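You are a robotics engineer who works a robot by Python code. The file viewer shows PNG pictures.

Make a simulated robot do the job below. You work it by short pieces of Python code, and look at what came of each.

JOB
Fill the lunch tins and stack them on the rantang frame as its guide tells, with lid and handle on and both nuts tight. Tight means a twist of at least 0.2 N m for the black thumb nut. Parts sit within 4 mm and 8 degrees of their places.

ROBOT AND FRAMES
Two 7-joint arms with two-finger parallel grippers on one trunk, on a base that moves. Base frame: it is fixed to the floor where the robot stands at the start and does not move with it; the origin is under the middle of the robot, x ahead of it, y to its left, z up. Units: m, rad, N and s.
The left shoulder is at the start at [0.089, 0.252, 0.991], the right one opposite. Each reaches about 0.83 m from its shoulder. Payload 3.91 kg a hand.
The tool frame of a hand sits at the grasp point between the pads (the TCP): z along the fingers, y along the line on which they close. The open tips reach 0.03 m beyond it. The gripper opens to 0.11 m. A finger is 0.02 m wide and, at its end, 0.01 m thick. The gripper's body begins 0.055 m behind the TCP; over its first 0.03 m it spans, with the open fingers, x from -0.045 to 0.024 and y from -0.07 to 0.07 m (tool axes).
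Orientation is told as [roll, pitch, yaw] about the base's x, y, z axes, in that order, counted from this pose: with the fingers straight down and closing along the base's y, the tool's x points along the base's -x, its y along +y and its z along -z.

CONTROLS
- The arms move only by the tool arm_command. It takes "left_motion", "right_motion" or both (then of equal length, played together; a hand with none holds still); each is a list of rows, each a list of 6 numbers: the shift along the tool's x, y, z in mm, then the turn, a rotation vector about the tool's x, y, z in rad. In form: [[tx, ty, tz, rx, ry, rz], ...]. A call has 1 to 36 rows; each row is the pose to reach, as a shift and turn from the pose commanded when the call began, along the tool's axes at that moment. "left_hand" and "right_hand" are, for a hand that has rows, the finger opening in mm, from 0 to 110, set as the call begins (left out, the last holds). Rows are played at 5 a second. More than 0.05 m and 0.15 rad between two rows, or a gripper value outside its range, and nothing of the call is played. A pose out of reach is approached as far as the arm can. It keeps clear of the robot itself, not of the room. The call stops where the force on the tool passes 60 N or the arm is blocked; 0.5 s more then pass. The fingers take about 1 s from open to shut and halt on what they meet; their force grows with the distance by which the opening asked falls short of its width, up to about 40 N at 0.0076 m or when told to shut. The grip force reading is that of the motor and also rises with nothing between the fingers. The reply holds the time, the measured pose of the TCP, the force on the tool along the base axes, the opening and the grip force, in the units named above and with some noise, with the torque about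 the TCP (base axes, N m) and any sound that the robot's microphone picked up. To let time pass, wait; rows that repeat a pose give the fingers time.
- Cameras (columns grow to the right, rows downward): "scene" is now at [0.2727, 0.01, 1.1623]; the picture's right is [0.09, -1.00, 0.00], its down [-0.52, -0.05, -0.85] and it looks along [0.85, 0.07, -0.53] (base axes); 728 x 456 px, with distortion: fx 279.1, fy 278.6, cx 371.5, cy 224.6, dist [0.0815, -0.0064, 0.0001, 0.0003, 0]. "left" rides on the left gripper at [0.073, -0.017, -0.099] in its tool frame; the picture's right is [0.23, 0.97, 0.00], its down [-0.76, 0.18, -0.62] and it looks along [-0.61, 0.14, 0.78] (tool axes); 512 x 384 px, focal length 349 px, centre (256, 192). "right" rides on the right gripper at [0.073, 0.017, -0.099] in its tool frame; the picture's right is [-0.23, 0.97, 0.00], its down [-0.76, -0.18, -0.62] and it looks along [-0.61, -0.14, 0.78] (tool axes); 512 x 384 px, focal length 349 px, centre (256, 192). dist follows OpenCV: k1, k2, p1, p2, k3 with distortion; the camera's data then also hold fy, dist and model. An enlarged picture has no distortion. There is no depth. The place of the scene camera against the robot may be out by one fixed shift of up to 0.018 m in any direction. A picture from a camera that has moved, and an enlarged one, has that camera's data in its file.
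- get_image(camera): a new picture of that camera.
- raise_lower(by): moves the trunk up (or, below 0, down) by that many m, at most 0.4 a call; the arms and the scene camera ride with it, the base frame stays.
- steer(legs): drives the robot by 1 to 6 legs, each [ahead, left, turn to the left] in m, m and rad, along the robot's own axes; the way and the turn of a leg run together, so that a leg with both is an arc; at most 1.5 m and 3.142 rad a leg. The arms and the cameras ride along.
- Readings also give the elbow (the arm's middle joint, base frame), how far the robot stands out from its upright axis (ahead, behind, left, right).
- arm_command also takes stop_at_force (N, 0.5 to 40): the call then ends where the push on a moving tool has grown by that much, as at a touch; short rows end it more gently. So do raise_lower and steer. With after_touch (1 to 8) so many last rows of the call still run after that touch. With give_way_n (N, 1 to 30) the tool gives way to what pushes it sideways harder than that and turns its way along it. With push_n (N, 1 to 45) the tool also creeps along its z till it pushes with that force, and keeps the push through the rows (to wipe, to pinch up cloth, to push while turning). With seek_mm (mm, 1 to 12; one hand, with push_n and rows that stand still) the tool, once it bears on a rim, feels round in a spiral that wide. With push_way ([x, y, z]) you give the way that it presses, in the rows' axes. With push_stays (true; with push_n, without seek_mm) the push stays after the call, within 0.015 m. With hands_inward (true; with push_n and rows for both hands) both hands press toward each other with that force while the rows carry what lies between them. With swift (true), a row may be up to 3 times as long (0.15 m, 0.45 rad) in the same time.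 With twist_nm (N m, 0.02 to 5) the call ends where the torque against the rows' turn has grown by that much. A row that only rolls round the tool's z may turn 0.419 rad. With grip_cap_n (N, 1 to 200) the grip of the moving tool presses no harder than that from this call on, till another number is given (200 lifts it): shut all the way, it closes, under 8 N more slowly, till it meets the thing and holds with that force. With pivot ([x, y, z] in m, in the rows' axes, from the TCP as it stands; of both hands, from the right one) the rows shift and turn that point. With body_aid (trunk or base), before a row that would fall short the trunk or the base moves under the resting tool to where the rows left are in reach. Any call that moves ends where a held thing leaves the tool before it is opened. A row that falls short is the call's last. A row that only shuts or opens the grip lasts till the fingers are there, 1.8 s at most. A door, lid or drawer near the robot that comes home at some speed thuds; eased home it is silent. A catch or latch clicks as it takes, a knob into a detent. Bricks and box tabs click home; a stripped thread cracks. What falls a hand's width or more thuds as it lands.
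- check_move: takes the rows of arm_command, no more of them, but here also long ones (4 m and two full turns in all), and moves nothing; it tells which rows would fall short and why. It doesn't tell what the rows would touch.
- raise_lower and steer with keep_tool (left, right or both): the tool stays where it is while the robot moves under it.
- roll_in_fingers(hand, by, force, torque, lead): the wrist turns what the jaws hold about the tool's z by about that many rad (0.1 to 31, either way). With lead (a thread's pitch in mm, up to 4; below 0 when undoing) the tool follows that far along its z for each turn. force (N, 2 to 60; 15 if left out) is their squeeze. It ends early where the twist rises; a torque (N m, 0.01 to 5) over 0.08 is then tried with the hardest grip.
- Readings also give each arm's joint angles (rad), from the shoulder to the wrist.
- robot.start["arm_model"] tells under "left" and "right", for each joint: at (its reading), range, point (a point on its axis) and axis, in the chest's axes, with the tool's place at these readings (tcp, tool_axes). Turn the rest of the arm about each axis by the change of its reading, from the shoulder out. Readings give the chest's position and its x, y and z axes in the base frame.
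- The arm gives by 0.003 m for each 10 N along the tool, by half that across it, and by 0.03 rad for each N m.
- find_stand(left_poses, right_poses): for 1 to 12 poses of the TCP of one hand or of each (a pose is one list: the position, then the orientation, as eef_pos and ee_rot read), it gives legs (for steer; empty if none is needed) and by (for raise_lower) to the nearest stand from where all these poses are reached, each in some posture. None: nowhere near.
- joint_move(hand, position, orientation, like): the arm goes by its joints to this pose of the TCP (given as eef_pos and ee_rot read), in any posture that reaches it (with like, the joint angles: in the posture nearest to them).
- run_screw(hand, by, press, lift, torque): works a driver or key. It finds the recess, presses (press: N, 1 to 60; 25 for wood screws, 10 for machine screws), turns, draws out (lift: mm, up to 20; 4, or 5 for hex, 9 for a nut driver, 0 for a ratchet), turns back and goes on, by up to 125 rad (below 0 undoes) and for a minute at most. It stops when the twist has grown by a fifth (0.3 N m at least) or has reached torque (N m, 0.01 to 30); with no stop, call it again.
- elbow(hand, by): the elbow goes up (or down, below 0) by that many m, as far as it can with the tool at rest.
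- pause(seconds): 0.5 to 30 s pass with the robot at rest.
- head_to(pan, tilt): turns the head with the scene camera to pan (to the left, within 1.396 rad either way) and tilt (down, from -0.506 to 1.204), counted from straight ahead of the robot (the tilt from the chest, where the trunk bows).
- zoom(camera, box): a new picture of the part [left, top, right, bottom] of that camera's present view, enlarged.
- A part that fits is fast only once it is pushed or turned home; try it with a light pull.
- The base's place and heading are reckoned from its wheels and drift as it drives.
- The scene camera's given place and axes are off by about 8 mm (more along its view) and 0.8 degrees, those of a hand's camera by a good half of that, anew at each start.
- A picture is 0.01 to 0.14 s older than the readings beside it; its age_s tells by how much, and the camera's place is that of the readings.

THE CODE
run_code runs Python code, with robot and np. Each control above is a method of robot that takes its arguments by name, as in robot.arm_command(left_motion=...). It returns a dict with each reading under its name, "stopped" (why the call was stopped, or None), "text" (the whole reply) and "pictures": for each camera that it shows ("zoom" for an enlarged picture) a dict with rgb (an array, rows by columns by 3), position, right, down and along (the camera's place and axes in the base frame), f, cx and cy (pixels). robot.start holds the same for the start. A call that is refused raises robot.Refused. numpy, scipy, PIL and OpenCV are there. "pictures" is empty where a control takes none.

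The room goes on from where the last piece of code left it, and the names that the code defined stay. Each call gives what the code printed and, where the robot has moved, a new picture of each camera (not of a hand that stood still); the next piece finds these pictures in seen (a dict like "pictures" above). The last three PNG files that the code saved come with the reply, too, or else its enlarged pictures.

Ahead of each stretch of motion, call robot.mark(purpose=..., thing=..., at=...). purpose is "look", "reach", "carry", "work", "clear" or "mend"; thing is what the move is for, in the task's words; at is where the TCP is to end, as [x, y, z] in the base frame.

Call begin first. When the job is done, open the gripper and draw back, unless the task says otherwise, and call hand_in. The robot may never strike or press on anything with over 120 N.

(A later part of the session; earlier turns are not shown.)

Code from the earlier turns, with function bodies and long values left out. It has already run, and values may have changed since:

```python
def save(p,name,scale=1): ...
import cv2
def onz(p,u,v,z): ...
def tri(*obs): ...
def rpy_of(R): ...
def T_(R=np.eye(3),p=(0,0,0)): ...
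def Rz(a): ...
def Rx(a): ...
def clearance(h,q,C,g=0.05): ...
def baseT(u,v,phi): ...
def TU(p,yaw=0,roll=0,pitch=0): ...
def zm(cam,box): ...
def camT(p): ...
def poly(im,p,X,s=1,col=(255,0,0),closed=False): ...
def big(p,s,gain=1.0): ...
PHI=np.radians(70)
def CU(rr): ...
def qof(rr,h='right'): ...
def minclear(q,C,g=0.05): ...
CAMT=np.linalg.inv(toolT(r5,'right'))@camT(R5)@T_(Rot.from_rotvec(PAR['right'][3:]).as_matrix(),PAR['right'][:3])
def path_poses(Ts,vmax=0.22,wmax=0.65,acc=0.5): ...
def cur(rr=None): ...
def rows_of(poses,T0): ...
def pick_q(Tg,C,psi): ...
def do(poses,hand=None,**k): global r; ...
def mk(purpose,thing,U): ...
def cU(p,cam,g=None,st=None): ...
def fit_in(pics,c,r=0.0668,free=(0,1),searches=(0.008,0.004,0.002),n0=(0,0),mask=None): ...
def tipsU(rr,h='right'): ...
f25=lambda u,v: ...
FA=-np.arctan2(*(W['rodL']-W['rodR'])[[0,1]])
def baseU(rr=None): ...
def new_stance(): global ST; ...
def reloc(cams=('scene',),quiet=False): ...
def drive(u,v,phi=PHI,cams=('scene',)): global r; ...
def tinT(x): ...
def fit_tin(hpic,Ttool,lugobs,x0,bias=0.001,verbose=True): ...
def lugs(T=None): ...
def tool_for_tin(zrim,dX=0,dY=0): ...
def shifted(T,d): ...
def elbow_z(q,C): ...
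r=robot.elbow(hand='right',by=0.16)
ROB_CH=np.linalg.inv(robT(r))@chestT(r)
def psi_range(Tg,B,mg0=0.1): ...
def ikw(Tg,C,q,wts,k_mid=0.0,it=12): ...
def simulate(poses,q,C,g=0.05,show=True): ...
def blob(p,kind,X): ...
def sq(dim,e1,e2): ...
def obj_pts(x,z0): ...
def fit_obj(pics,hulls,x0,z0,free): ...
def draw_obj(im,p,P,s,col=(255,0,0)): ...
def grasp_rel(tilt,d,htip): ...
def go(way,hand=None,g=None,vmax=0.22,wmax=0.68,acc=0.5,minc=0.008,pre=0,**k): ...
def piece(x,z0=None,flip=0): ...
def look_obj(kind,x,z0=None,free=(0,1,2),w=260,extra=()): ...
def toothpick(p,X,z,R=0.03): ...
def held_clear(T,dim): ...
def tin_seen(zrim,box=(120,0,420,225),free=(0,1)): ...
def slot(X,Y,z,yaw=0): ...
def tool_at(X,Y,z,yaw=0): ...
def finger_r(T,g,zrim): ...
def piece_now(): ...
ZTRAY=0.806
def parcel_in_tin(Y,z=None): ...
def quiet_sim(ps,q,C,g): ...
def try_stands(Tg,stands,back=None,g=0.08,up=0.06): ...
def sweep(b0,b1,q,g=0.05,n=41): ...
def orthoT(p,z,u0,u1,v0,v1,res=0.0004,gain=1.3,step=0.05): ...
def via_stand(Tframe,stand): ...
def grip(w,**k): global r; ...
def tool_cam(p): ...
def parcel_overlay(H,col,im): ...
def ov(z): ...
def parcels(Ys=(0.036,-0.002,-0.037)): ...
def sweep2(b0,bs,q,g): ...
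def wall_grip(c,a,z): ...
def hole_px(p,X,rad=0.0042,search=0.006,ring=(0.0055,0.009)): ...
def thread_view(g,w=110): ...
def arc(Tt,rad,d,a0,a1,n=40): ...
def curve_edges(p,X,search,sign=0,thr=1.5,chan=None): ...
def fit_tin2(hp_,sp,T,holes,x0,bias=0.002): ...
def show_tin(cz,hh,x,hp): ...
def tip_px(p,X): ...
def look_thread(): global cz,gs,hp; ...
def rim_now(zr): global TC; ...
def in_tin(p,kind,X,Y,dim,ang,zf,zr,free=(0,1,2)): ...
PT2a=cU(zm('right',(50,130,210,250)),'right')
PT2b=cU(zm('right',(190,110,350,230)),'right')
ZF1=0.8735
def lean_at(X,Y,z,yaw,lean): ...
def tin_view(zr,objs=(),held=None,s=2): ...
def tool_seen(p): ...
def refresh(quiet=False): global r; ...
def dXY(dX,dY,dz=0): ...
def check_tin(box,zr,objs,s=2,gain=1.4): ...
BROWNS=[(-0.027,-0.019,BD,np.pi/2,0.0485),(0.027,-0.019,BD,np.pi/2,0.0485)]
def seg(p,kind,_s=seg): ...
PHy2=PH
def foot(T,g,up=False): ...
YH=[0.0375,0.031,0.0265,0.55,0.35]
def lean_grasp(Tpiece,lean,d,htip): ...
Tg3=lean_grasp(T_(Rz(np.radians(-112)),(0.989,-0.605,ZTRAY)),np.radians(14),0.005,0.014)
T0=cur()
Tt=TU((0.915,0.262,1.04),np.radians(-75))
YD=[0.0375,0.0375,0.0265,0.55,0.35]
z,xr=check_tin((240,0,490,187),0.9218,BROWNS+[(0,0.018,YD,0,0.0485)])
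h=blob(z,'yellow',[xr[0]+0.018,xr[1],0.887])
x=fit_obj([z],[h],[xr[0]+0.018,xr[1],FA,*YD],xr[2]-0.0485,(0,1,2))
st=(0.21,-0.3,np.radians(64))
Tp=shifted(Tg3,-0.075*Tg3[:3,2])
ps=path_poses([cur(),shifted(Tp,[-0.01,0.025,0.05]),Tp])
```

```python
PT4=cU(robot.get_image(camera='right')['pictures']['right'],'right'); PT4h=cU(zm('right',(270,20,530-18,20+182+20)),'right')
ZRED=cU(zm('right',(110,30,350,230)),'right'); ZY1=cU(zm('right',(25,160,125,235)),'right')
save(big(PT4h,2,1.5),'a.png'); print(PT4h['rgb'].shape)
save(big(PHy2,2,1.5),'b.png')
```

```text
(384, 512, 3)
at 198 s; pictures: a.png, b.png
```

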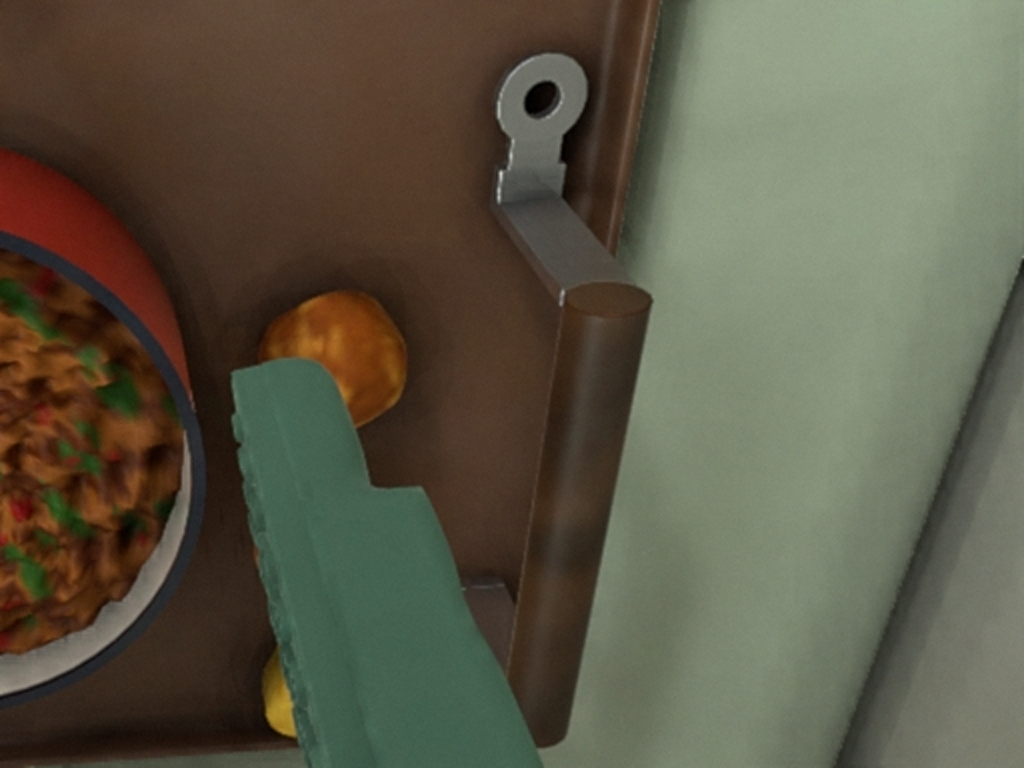

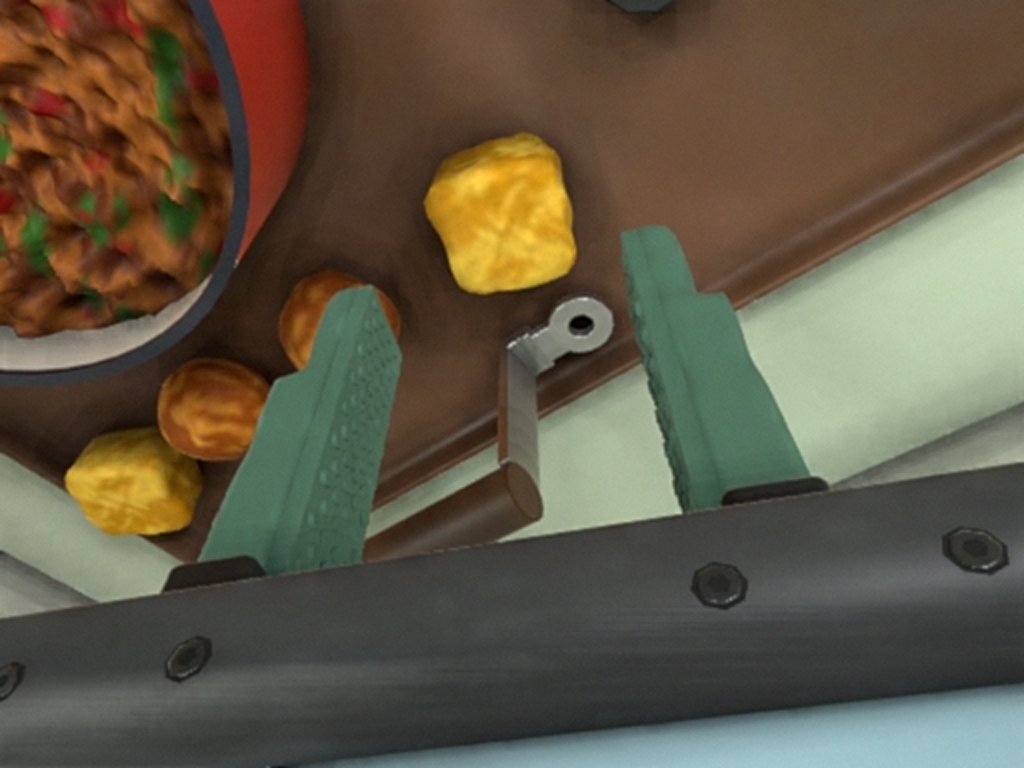

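```python
h2=lambda a,b:((a+.5)/2-.5,(b+.5)/2-.5)
print('bar left end',tri((PT4h,*h2(607,299)),(PHy2,*h2(524,491))))
print('foot hole',tri((PT4h,*h2(541,99)),(PHy2,*h2(582,325))), onz(PT4h,*h2(541,99),0.811),onz(PHy2,*h2(582,325),0.811),onz(PT2a,*h2(319,514),0.811),onz(PT2b,*h2(299,714),0.811))
for z_ in(0.865,0.87,0.875): print(z_,onz(PT4h,*h2(607,299),z_),onz(PT4h,*h2(534,736),z_),np.linalg.norm(onz(PT4h,*h2(565,297),z_)-onz(PT4h,*h2(652,301),z_)))
```

```text
bar left end (array([ 1.0364, -0.462 ,  0.8674]), array([0.0007, 0.0007]))
foot hole (array([ 1.0364, -0.4372,  0.8051]), array([0.0003, 0.0003])) [ 1.0344 -0.4351  0.811 ] [ 1.0329 -0.4359  0.811 ] [ 1.0353 -0.6043  0.811 ] [ 1.0321 -0.4323  0.811 ]
0.865 [ 1.0375 -0.4624  0.865 ] [ 1.0416 -0.5926  0.865 ] 0.019482510425115035
0.87 [ 1.0354 -0.4601  0.87  ] [ 1.0395 -0.588   0.87  ] 0.01913153695860597
0.875 [ 1.0334 -0.4577  0.875 ] [ 1.0373 -0.5833  0.875 ] 0.01878056349209715
at 198 s; pictures: none, as the robot has not moved
```

```python
Tg3=lean_grasp(T_(Rz(np.radians(-112)),(0.991,-0.607,ZTRAY)),np.radians(14),0.005,0.014)
Tp=shifted(Tg3,-0.072*Tg3[:3,2])
_=go([shifted(Tp,[-0.012,0.03,0.05]),Tp],hand=48)
refresh()
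PHy3=cU(robot.get_image(camera='right')['pictures']['right'],'right')
zy=cU(zm('right',(150,20,350,170)),'right')
h=blob(zy,'yellow',[0.991,-0.607,0.82])
xy_=fit_obj([zy],[h],[0.991,-0.607,np.radians(-112),*YD],ZTRAY,(0,1,2,3,4))
im=big(zy,2,1.3); draw_obj(im,zy,obj_pts(xy_,ZTRAY),2); cv2.polylines(im,[(h*2).astype(np.int32)],True,(0,255,255),1); save(im,'a.png')
```

```text
plan 9 rows, worst ('shelf', 0.049, 'fore') psi 28 
t 200.7 stopped None | tcp [1.1236, -0.2762, 0.9215] [0.002, -0.24, -1.665] F [0.5, -0.5, -0.3] Tq [-0.01, 0.01, 0.0] grip 0.0472 0.1 q [0.529, 1.861, -1.307, 1.002, 2.347, -1.049, 2.054] base [0.2869, -0.2249, 1.403]
   > right joints allow a turn about the tool's z of: [1.047, -5.061]
  U tcp [ 1.0004 -0.5807  0.9215] rpy [ 0.002 -0.24  -1.956] psi 25 clear ('wall', 0.072, 'hand')
  settled by mm [ 2.7  3.2 -0.5] U tcp [ 1.0039 -0.5785  0.921 ] [-0.    -0.239 -1.958]
   obj [ 0.9954 -0.609  -2.032   0.0347  0.037   0.0265  0.55    0.35  ] med 0.26 max 2.0
at 201 s; pictures: scene, right, a.png
```

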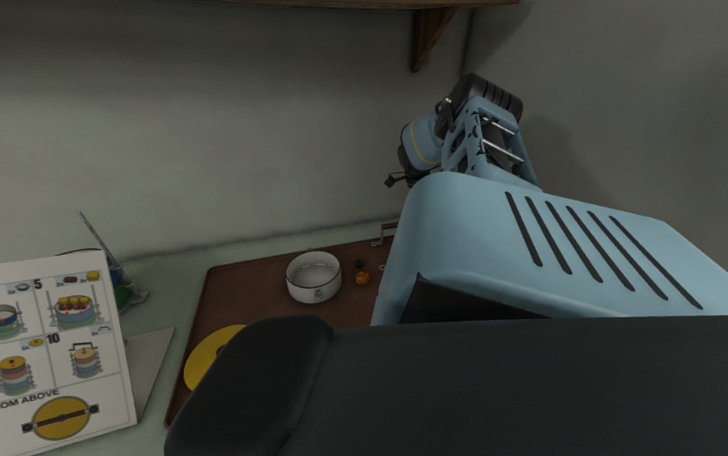

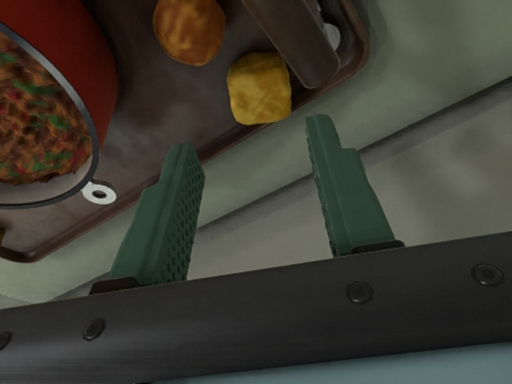

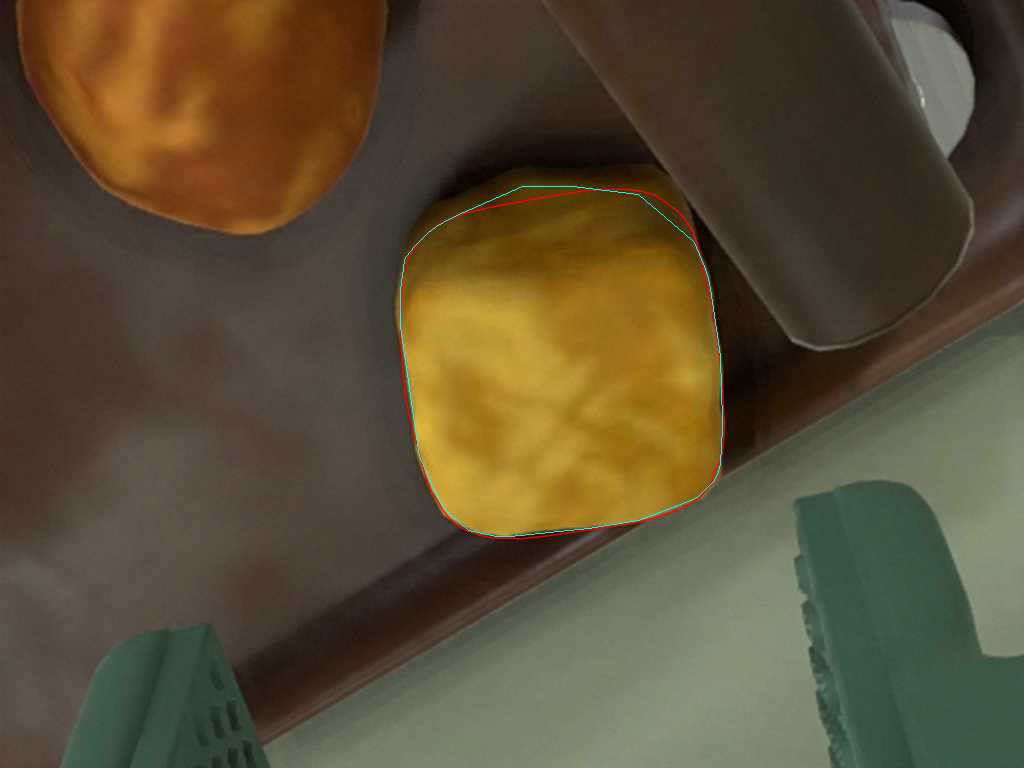

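```python
r['right_eef_pos']=[1.1236,-0.2762,0.9215]; r['right_ee_rot']=[0.002,-0.24,-1.665]
CAM2=CAMT.copy(); CAM2[:3,3]=[0.0775,0.0191,-0.1002]
def refresh(quiet=False): return None
def fixpose(q,D):
    q=dict(q); q['position']=(D@np.r_[q['position'],1])[:3]
    for k in('right','down','along'): q[k]=D[:3,:3]@q[k]
    return q
def hp(box=None):
    """hand picture (or zoom) with the pose taken from the TCP reading"""
    p=cU(robot.get_image(camera='right')['pictures']['right'],'right'); D=cur()@CAM2@np.linalg.inv(camT(p))
    return fixpose(p if box is None else cU(zm('right',box),'right'),D)
HP=hp
zy=HP((150,20,350,170)); PHy3=HP()
h=np.vstack([blob(zy,'yellow',[0.991,-0.607,0.82]),[h2(*w) for w in((440,198),(520,170),(600,165),(655,165),(680,195))]])
xy_=fit_obj([zy],[h],[0.991,-0.607,np.radians(-112),*YD],ZTRAY,(0,1,2,3,4)); print(np.degrees(xy_[2]))
be=onz(zy,*h2(905,325),0.876); print('bar end top',be, onz(zy,*h2(795,343),0.872),onz(zy,*h2(972,215),0.872))
Tg3=lean_grasp(T_(Rz(xy_[2]+0.02),(xy_[0],xy_[1],ZTRAY)),np.radians(14),0.005,0.014)
P=np.array([[x,s*(0.024+y),z_] for s in(-1,1) for x in(-.01,.01) for y in(0,0.018) for z_ in np.linspace(-0.04,0.03,15)])@Tg3[:3,:3].T+Tg3[:3,3]
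m=(P[:,2]<0.882)&(P[:,0]>1.02); print('finger max v near bar',P[m,1].max(), 'body low',(Tg3@[0.024,0.058,-0.055,1]))
im=big(zy,2,1.3); draw_obj(im,zy,obj_pts(xy_,ZTRAY),2)
for f_ in foot(Tg3,0.047): poly(im,zy,f_,2,(0,255,0))
save(im,'a.png')
```

```text
obj [ 0.9934 -0.6101 -2.0195  0.0384  0.0368  0.0265  0.55    0.35  ] med 0.31 max 1.3
-115.71022159497811
bar end top [ 1.0369 -0.5886  0.876 ] [ 1.0279 -0.5875  0.872 ] [ 1.0452 -0.5855  0.872 ]
finger max v near bar -0.5946455263255681 body low [ 1.0659 -0.5909  0.8991  1.    ]
at 201 s; pictures: a.png
```

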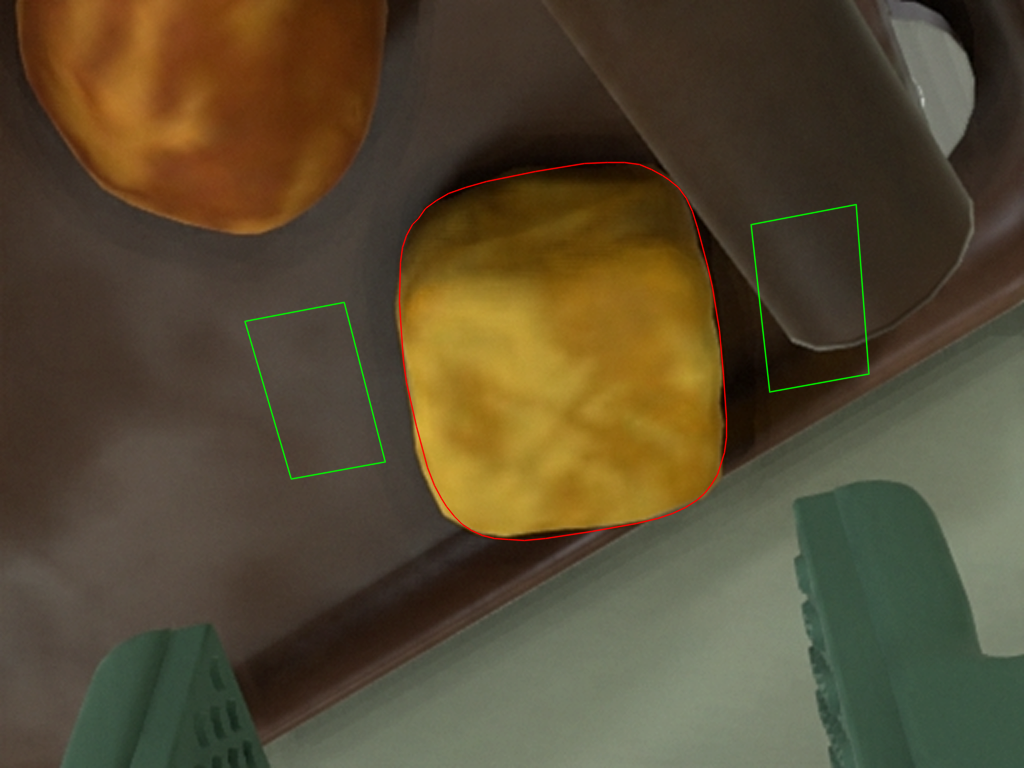

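```python
mk('reach','yellow piece (tofu) 2',Tg3)
_=go([shifted(Tg3,-0.052*Tg3[:3,2]-0.005*Tg3[:3,0]),shifted(Tg3,-0.022*Tg3[:3,2]-0.002*Tg3[:3,0]),Tg3],vmax=0.1,g=0.047)
zb=HP((130,60,400,262)); h=blob(zb,'yellow',[xy_[0],xy_[1],0.82]); 
im=big(zb,2,1.5); draw_obj(im,zb,obj_pts(xy_,ZTRAY),2); save(im,'a.png')
print(np.linalg.inv(cur())@T_(Rz(xy_[2]),(xy_[0],xy_[1],ZTRAY)))
```

```text
plan 5 rows, worst ('wall', 0.067, 'hand') psi 22 
t 202.1 stopped None | tcp [1.1281, -0.2939, 0.8512] [-0.006, -0.25, -1.706] F [0.1, 0.3, 0.1] Tq [-0.03, 0.01, -0.01] grip 0.0472 0.0 q [0.524, 1.669, -1.381, 0.805, 2.403, -1.016, 2.011] base [0.287, -0.2249, 1.403]
   > right joints allow a turn about the tool's z of: [1.047, -5.061]
  U tcp [ 0.9997 -0.599   0.8512] rpy [-0.006 -0.25  -1.997] psi 21 clear ('wall', 0.069, 'hand')
[[-0.9687 -0.022  -0.2474 -0.0012]
 [-0.0213  0.9998 -0.0058 -0.0009]
 [ 0.2475 -0.0004 -0.9689  0.047 ]
 [ 0.      0.      0.      1.    ]]
at 202 s; pictures: scene, right, a.png
```

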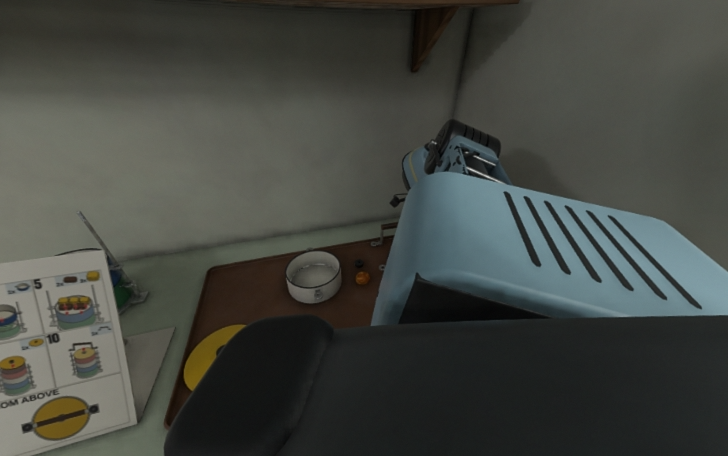

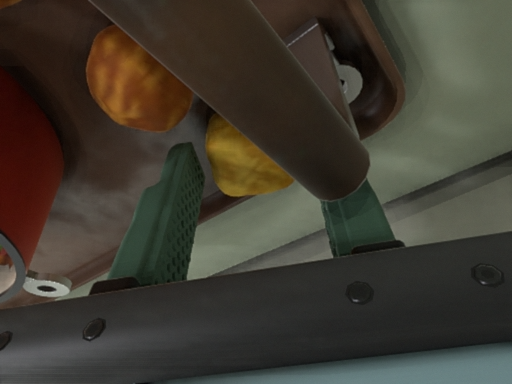

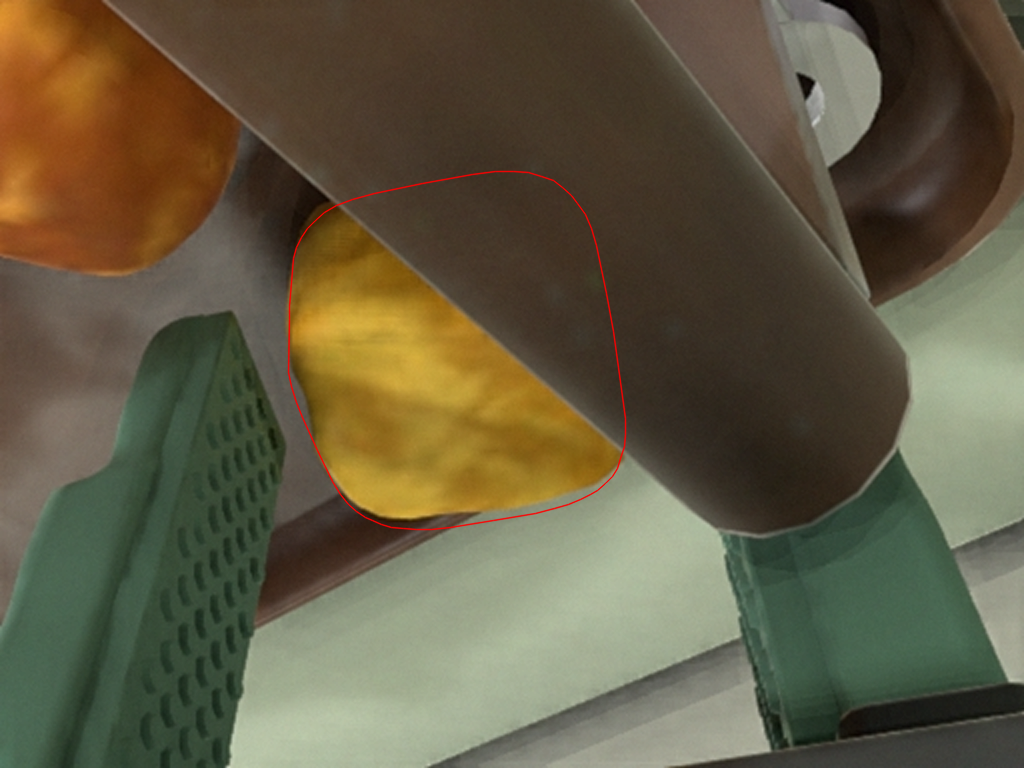

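```python
HELD=np.linalg.inv(cur())@T_(Rz(xy_[2]+0.02),(xy_[0],xy_[1],ZTRAY)); HELD[1,3]=0; HELD[0,3]+=0.0008; print(HELD)
grip(0,grip_cap_n=5.5)
if r['right_finger_force']<3: grip(0)
zb=HP((130,60,400,262)); save(big(zb,2,1.5),'a.png')
```

```text
[[-0.9689 -0.0027 -0.2474 -0.0004]
 [-0.0013  1.     -0.0058  0.    ]
 [ 0.2474 -0.0053 -0.9689  0.047 ]
 [ 0.      0.      0.      1.    ]]
t 203.5 stopped None | tcp [1.128, -0.2939, 0.8514] [-0.006, -0.25, -1.706] F [0.1, -0.1, 0.2] Tq [0.02, 0.01, -0.01] grip 0.0325 2.5 q [0.524, 1.669, -1.381, 0.806, 2.403, -1.016, 2.012] base [0.287, -0.2249, 1.403]
   > right joints allow a turn about the tool's z of: [1.047, -5.061]
t 204.0 stopped None | tcp [1.128, -0.2939, 0.8514] [-0.006, -0.25, -1.706] F [-1.3, 0.4, 1.2] Tq [-0.01, -0.02, 0.02] grip 0.0296 6.1 q [0.524, 1.669, -1.381, 0.806, 2.403, -1.016, 2.012] base [0.287, -0.2249, 1.403]
   > right joints allow a turn about the tool's z of: [1.047, -5.061]
at 204 s; pictures: scene, right, a.png
```

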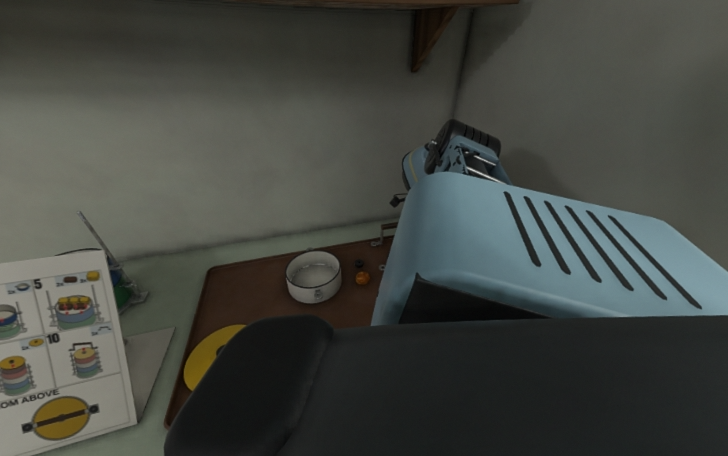

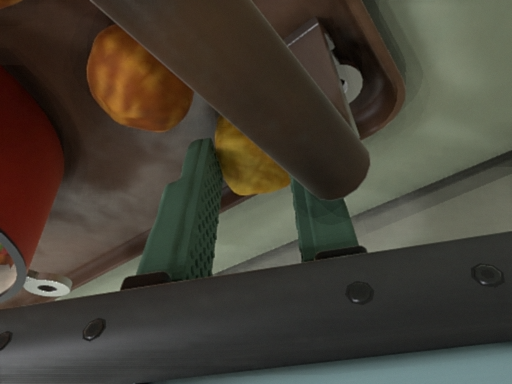

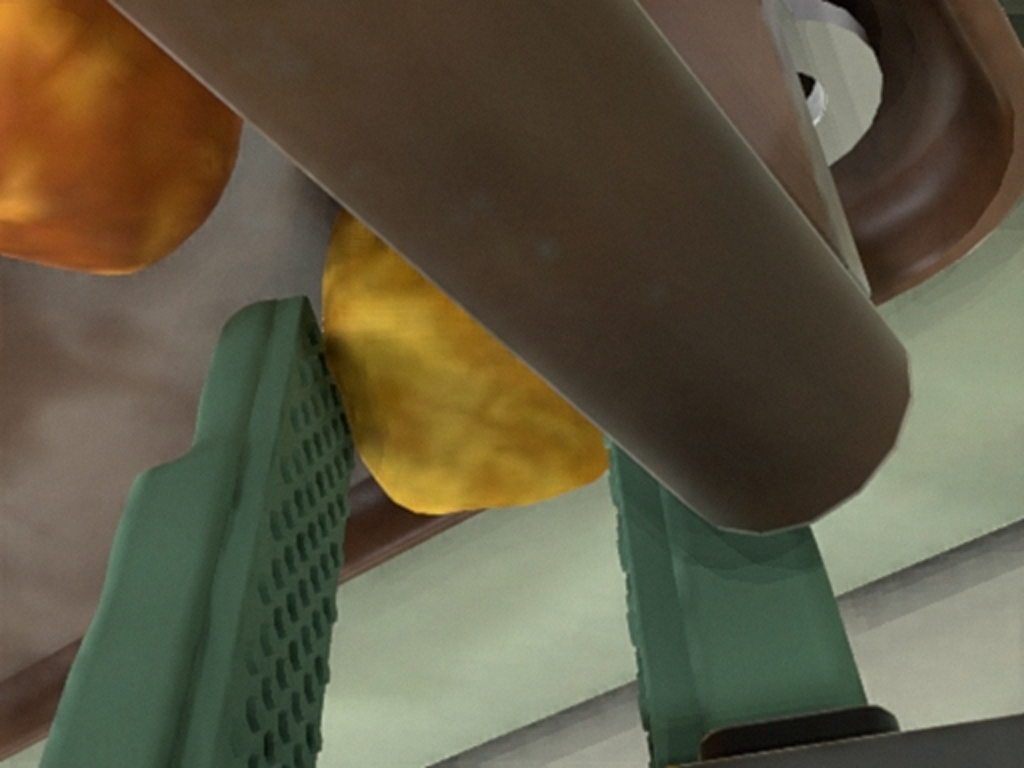

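```python
HELD=np.linalg.inv(cur())@T_(Rz(rpy_of(cur()[:3,:3])[2]),(0,0,0))@np.eye(4) if False else HELD
TC=np.array([0.9855,0.2650])
Tpl=tool_at(0.038,0.0175,ZF1+0.004,-np.pi/2); print(Tpl[:3,3],rpy_of(Tpl[:3,:3]),finger_r(Tpl,0.039,0.9218))
Ttr=T_(Rz(FA-np.pi/2),(0.915,0.25,1.0))@np.linalg.inv(HELD)
STF=(0.208,0.31,PHI); Tv=via_stand(Ttr,STF); T0=cur()
way=[shifted(T0,[-0.001,0,0.035]),shifted(T0,[-0.006,0.004,0.095]),Tv]
ps=path_poses([T0]+way); q=simulate(ps,qof(r),CU(r),0.03); sweep(baseU(),STF,q,0.03)
q2=simulate(path_poses([Ttr,shifted(Tpl,[-0.005,0,0.12]),shifted(Tpl,[0,0,0.07]),Tpl]),q,baseT(*STF)@ROB_CH,0.03)
mk('carry','yellow piece (tofu) 2',Tpl)
_=go(way,g=0.03,vmax=0.2,acc=0.35)
zb=HP((130,60,400,262)); im=big(zb,2,1.3); Th=cur()@HELD; draw_obj(im,zb,(sq(YH[:3],*YH[3:])+[0,0,YH[2]/2])@Th[:3,:3].T+Th[:3,3],2,(0,255,0)); save(im,'a.png')
```

```text
[1.0026 0.2385 0.9229] [-0.006  -0.25   -1.5936] 0.0657
 sim end q [ 0.53  2.29 -0.95  1.73  2.14 -1.11  2.4 ] psi 35 worst ('shelf', 0.045, 'fore', 7) joint margin 0.27
 sweep worst ('rodR', 0.029, 'hand') [0.919 0.179 1.044] max base u 0.219 tool end [0.916 0.264 1.044]
 sim end q [ 0.46  1.87 -0.92  1.27  1.97 -1.11  2.27] psi 42 worst ('rodL', 0.009, 'hand', 4) joint margin 0.30
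 plan 11 rows, worst ('shelf', 0.045, 'fore') psi 36 
t 206.6 stopped None | tcp [0.9913, -0.1457, 1.044] [-0.001, -0.248, -1.417] F [0.8, -0.8, -0.6] Tq [0.01, 0.01, 0.0] grip 0.0296 4.7 q [0.37, 2.375, -0.956, 1.744, 2.3, -0.986, 2.306] base [0.287, -0.2249, 1.403]
   > right joints allow a turn about the tool's z of: [1.047, -5.585]
  U tcp [ 0.9111 -0.4178  1.044 ] rpy [-0.001 -0.248 -1.708] psi 24 clear ('shelf', 0.041, 'fore')
at 207 s; pictures: scene, right, a.png
```

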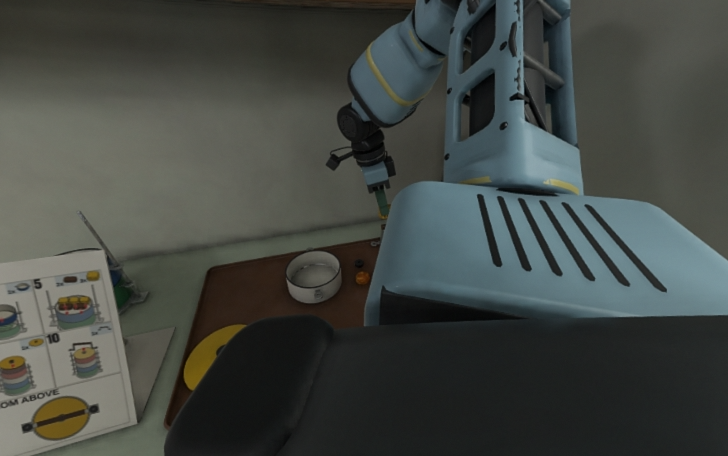

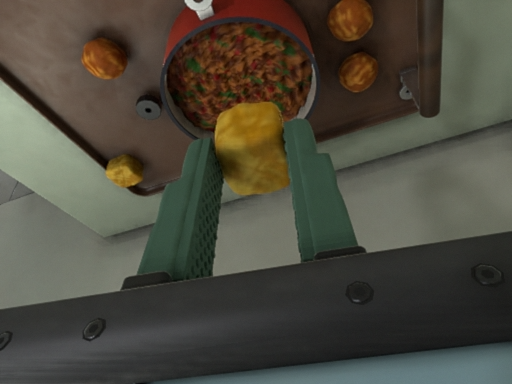

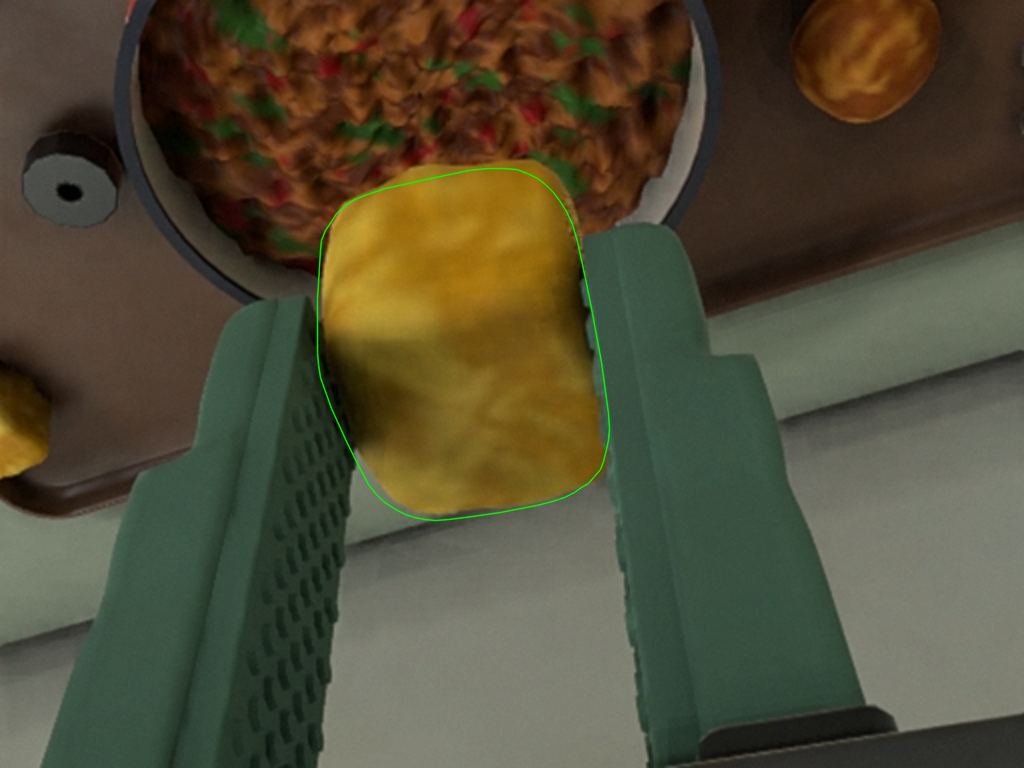

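```python
HELD[0,3]+=0.0008
c,mu=sweep(baseU(),STF,qof(r),0.03)
C2=baseT(*STF)@ROB_CH
Tpl=tool_at(0.038,0.0175,ZF1+0.004,-np.pi/2)
ps=path_poses([Ttr,shifted(Tpl,[-0.02,0.002,0.105]),shifted(Tpl,[0,0,0.062]),Tpl])
for T in ps:
    print(T[:3,3].round(3),[ (psi,clearance('right',pick_q(T,C2,psi),C2,0.03)['shelf'][0],minclear(pick_q(T,C2,psi),C2,0.03)[:2]) for psi in(15,25) if pick_q(T,C2,psi) is not None])
if c>0.015: gs=drive(*STF)
```

```text
sweep worst ('rodR', 0.03, 'hand') [0.918 0.179 1.044] max base u 0.219 tool end [0.914 0.264 1.044]
[0.923 0.259 1.045] [(15, 0.035, ('shelf', 0.035)), (25, 0.038, ('shelf', 0.038))]
[0.947 0.25  1.042] [(15, 0.03, ('shelf', 0.03)), (25, 0.035, ('shelf', 0.035))]
[0.981 0.24  1.029] [(15, 0.038, ('rodL', 0.033)), (25, 0.043, ('rodL', 0.033))]
[1.001 0.238 0.995] [(15, 0.054, ('rodL', 0.016)), (25, 0.059, ('rodL', 0.016))]
[1.003 0.238 0.956] [(15, 0.064, ('rodL', 0.01)), (25, 0.072, ('rodL', 0.01))]
[1.003 0.238 0.931] [(15, 0.076, ('rodL', 0.01)), (25, 0.084, ('rodL', 0.01))]
[1.003 0.238 0.923] [(15, 0.08, ('rodL', 0.01)), (25, 0.089, ('rodL', 0.01))]
leg [0.5514 0.2418 0.1095]
t 210.1 stopped None | tcp [0.7969, 0.4995, 1.0444] [-0.002, -0.248, -1.314] F [-0.6, 0.3, -0.1] Tq [0.03, 0.0, -0.02] grip 0.0296 4.8 q [0.37, 2.374, -0.958, 1.744, 2.3, -0.986, 2.307] base [0.1047, 0.3483, 1.508]
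scene S121 card matches 40
rms 0.45 n 40 bad []
('st', 18) [ 3.8 10.3 15.6] +- [1.1 1.2 1.6]
  base [0.2049 0.3136 1.2236]
  U tcp [0.9117 0.2645 1.0444] rpy [-0.002 -0.248 -1.598] psi 24 clear ('guide', 0.04, 'hand')
at 210 s; pictures: scene, right, left, 500_zoom.png
```

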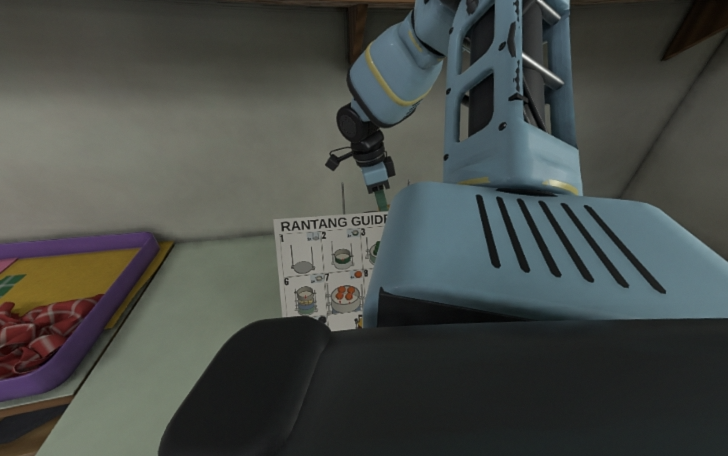

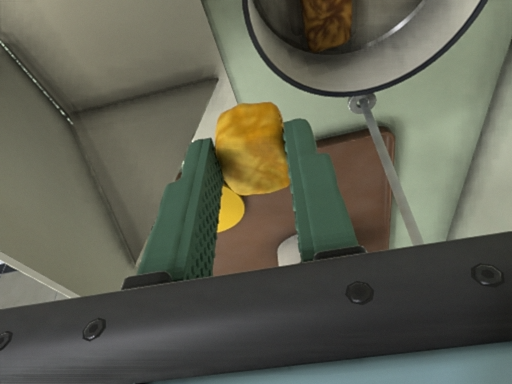

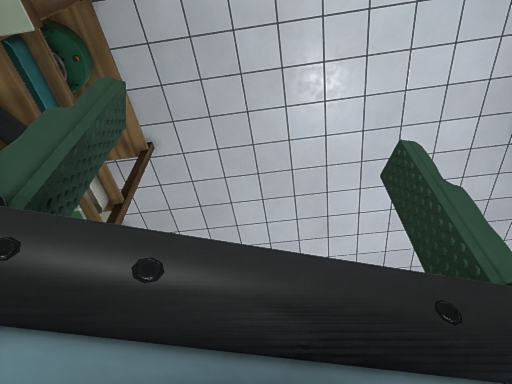

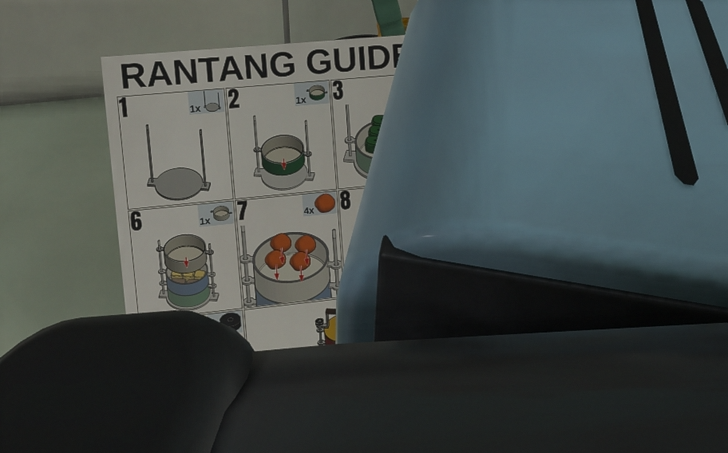

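```python
MSK=lambda p,w:(w[:,1]<290-w[:,0]*0.15)&((w[:,0]<135)|(w[:,0]>375)|(w[:,1]<100))
def tin_view(zr,objs=(),held=None,s=2,free=(0,1)):
    z=HP()
    xr,rg,pts=fit_in([z],[*TC,zr],free=free,searches=(0.004,0.002,0.001),mask=MSK)
    im=big(z,s,1.3); poly(im,z,rg,s)
    for (X,Y,dim,ang,dz) in objs:
        zf=xr[2]-dz; c=T_(Rz(FA),(xr[0],xr[1],zf))@[Y,-X,0,1]; draw_obj(im,z,obj_pts([c[0],c[1],ang+FA,*dim],zf),s,(0,255,255))
    if held is not None:
        Th=cur()@HELD; draw_obj(im,z,(sq(held[:3],*held[3:])+[0,0,held[2]/2])@Th[:3,:3].T+Th[:3,3],s,(0,255,0))
        d=np.linalg.inv(T_(Rz(FA),(xr[0],xr[1],0)))@Th; print('  held: X %.1f Y %.1f z %.4f'%(-d[1,3]*1000,d[0,3]*1000,d[2,3]))
    save(im,'a.png'); return z,xr
def check_tin(box,zr,objs,s=2,gain=1.4):
    z=HP(box)
    xr,rg,pts=fit_in([z],[*TC,zr],free=(0,1,2),searches=(0.004,0.002,0.001))
    im=big(z,s,gain); poly(im,z,rg,s)
    for (X,Y,dim,ang,dz) in objs:
        zf=xr[2]-dz; c=T_(Rz(FA),(xr[0],xr[1],zf))@[Y,-X,0,1]; draw_obj(im,z,obj_pts([c[0],c[1],ang+FA,*dim],zf),s,(0,255,255))
    save(im,'a.png'); return z,xr
z,xr=tin_view(0.9215,BROWNS)
TC=np.array([(xr[0]+0.9855)/2,(xr[1]+0.2650)/2])
Tpl=tool_at(0.038,0.0175,ZF1+0.004,-np.pi/2)
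_=go([shifted(Tpl,[-0.018,0.002,0.108]),shifted(Tpl,[0,0,0.075]),shifted(Tpl,[0,0,0.05])],vmax=0.15,g=0.03,minc=0.007)
INB=BROWNS+[(-0.0015,0.0195,YD,0,0.0485)]
z,xr=tin_view(0.9215,INB,YH,free=(0,1,2))
```

```text
fit [0.9852 0.2655 0.9215 0.0668 0.     0.    ] med 0.02 n [84]
 plan 7 rows, worst ('rodL', 0.009, 'hand') psi 35 
t 211.8 stopped None | tcp [0.8905, 0.5006, 0.9731] [-0.002, -0.248, -1.313] F [-0.1, 1.2, 0.0] Tq [0.0, -0.01, -0.01] grip 0.0296 4.9 q [0.255, 2.04, -0.883, 1.295, 2.232, -1.056, 2.159] base [0.1097, 0.3466, 1.513]
   > right joints allow a turn about the tool's z of: [1.047, -5.236]
  U tcp [1.0018 0.2393 0.9731] rpy [-0.002 -0.248 -1.597] psi 29 clear ('rodL', 0.008, 'hand')
   fit [0.9851 0.265  0.92   0.0668 0.     0.    ] med 0.04 n [55]
  held: X 36.3 Y 17.3 z 0.9275
at 212 s; pictures: scene, right, a.png
```

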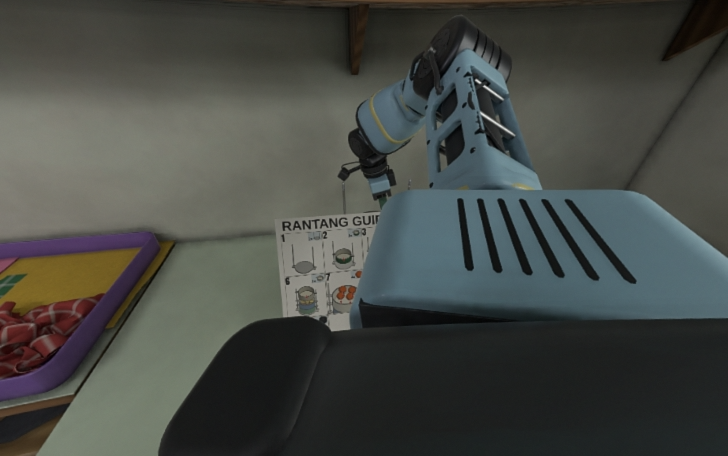

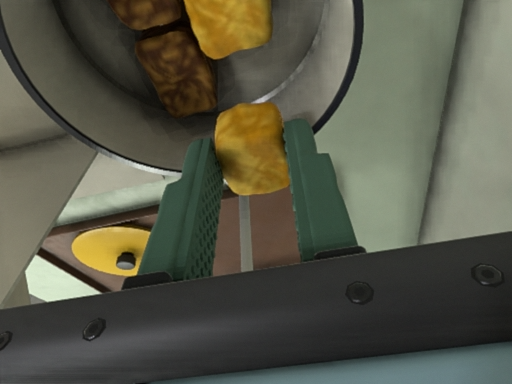

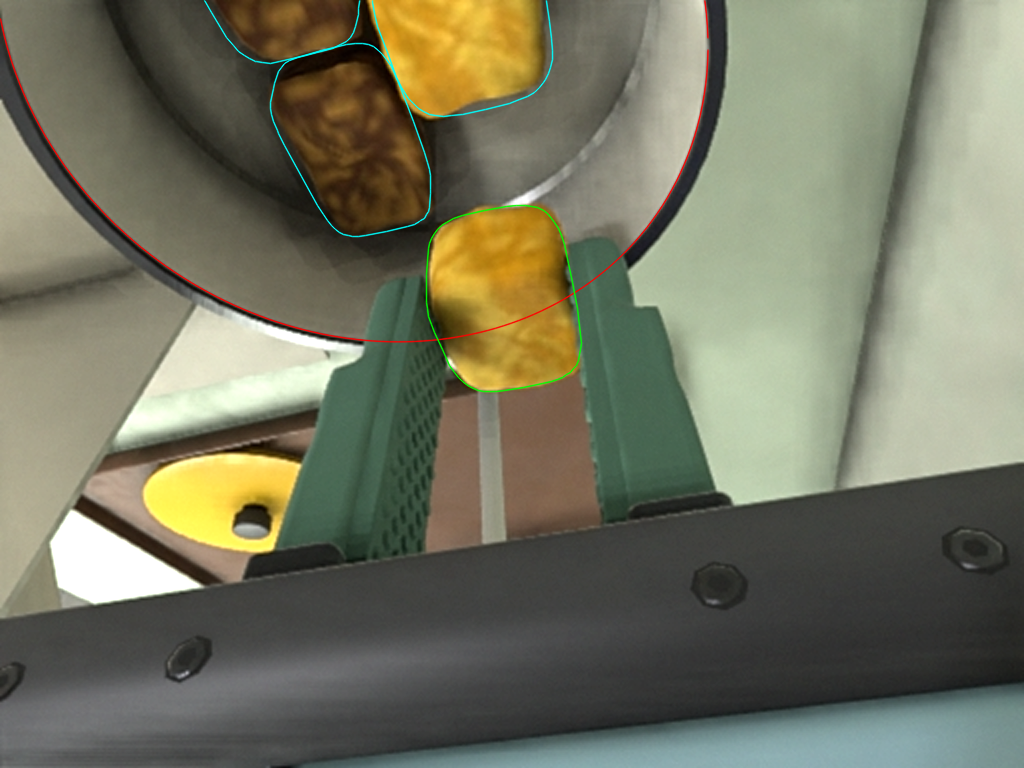

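```python
T0=cur()
_=go([shifted(T0,dXY(0.0012,0,-0.012)),shifted(T0,dXY(0.0012,0,-0.025))],vmax=0.08,g=0.03,minc=0.006)
z,xr=tin_view(0.9212,INB,YH,free=(0,1))
```

```text
plan 3 rows, worst ('rodL', 0.009, 'hand') psi 30 
t 212.8 stopped None | tcp [0.8909, 0.5013, 0.9484] [-0.002, -0.248, -1.313] F [0.1, -0.1, 0.2] Tq [0.01, -0.01, 0.01] grip 0.0296 4.6 q [0.204, 1.998, -0.864, 1.279, 2.227, -1.014, 2.166] base [0.1097, 0.3466, 1.513]
   > right joints allow a turn about the tool's z of: [1.047, -5.236]
  U tcp [1.0024 0.2399 0.9484] rpy [-0.002 -0.248 -1.597] psi 28 clear ('rodL', 0.009, 'hand')
   fit [0.9858 0.2682 0.9212 0.0668 0.     0.    ] med 0.28 n [42]
  held: X 39.0 Y 17.2 z 0.9028
at 213 s; pictures: scene, right, a.png
```

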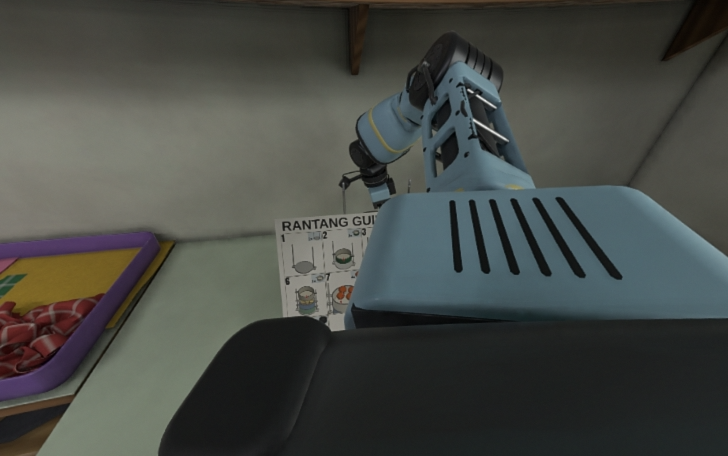

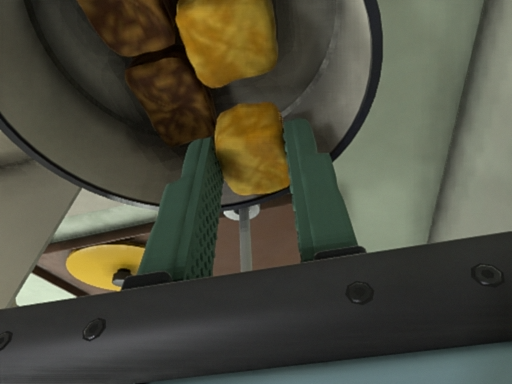

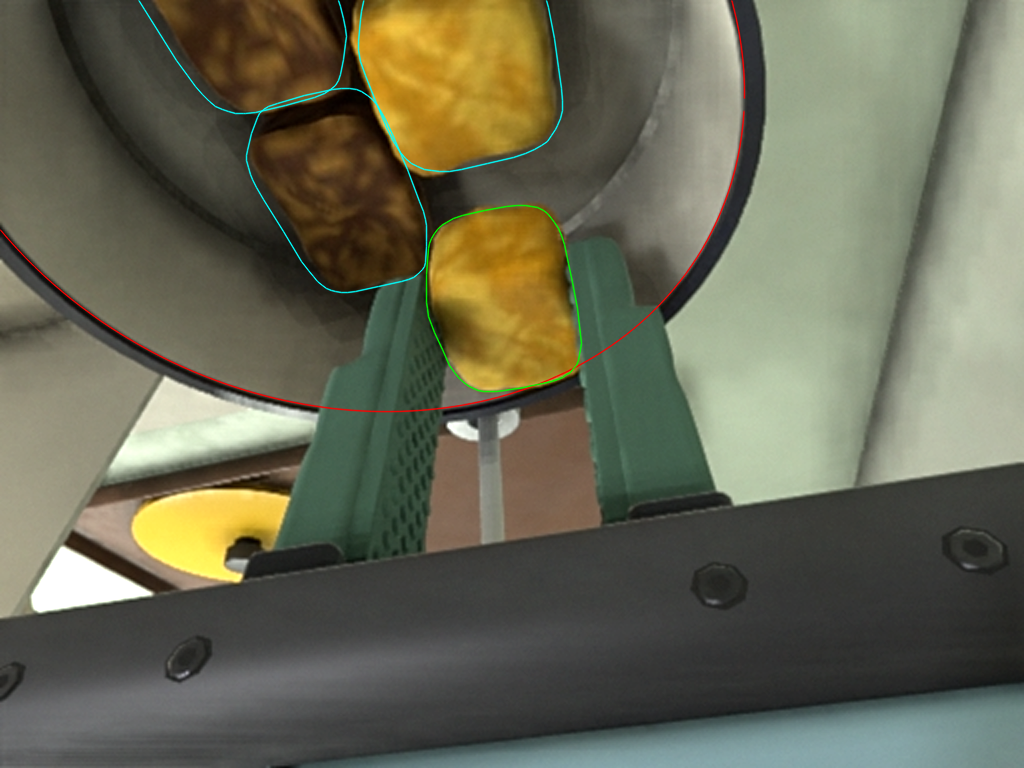

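```python
T0=cur()
_=do([shifted(T0,dXY(0,0,-z_)) for z_ in (0.005,0.010,0.015,0.019,0.022,0.025,0.028,0.030)],stop_at_force=1.5)
z,xr=tin_view(0.9212,INB,YH,free=(0,1))
```

```text
t 215.3 stopped None | tcp [0.8908, 0.4987, 0.9184] [-0.002, -0.248, -1.313] F [0.6, -0.1, -1.0] Tq [-0.01, 0.0, 0.0] grip 0.0296 4.7 q [0.164, 1.936, -0.833, 1.257, 2.183, -0.983, 2.192] base [0.1097, 0.3466, 1.513]
   > right joints allow a turn about the tool's z of: [1.047, -5.236]
  U tcp [1.0016 0.2374 0.9184] rpy [-0.002 -0.248 -1.597] psi 29 clear ('rodL', 0.009, 'hand')
   fit [0.9853 0.2671 0.9212 0.0668 0.     0.    ] med 0.26 n [39]
  held: X 40.3 Y 16.9 z 0.8728
at 215 s; pictures: scene, right, a.png
```

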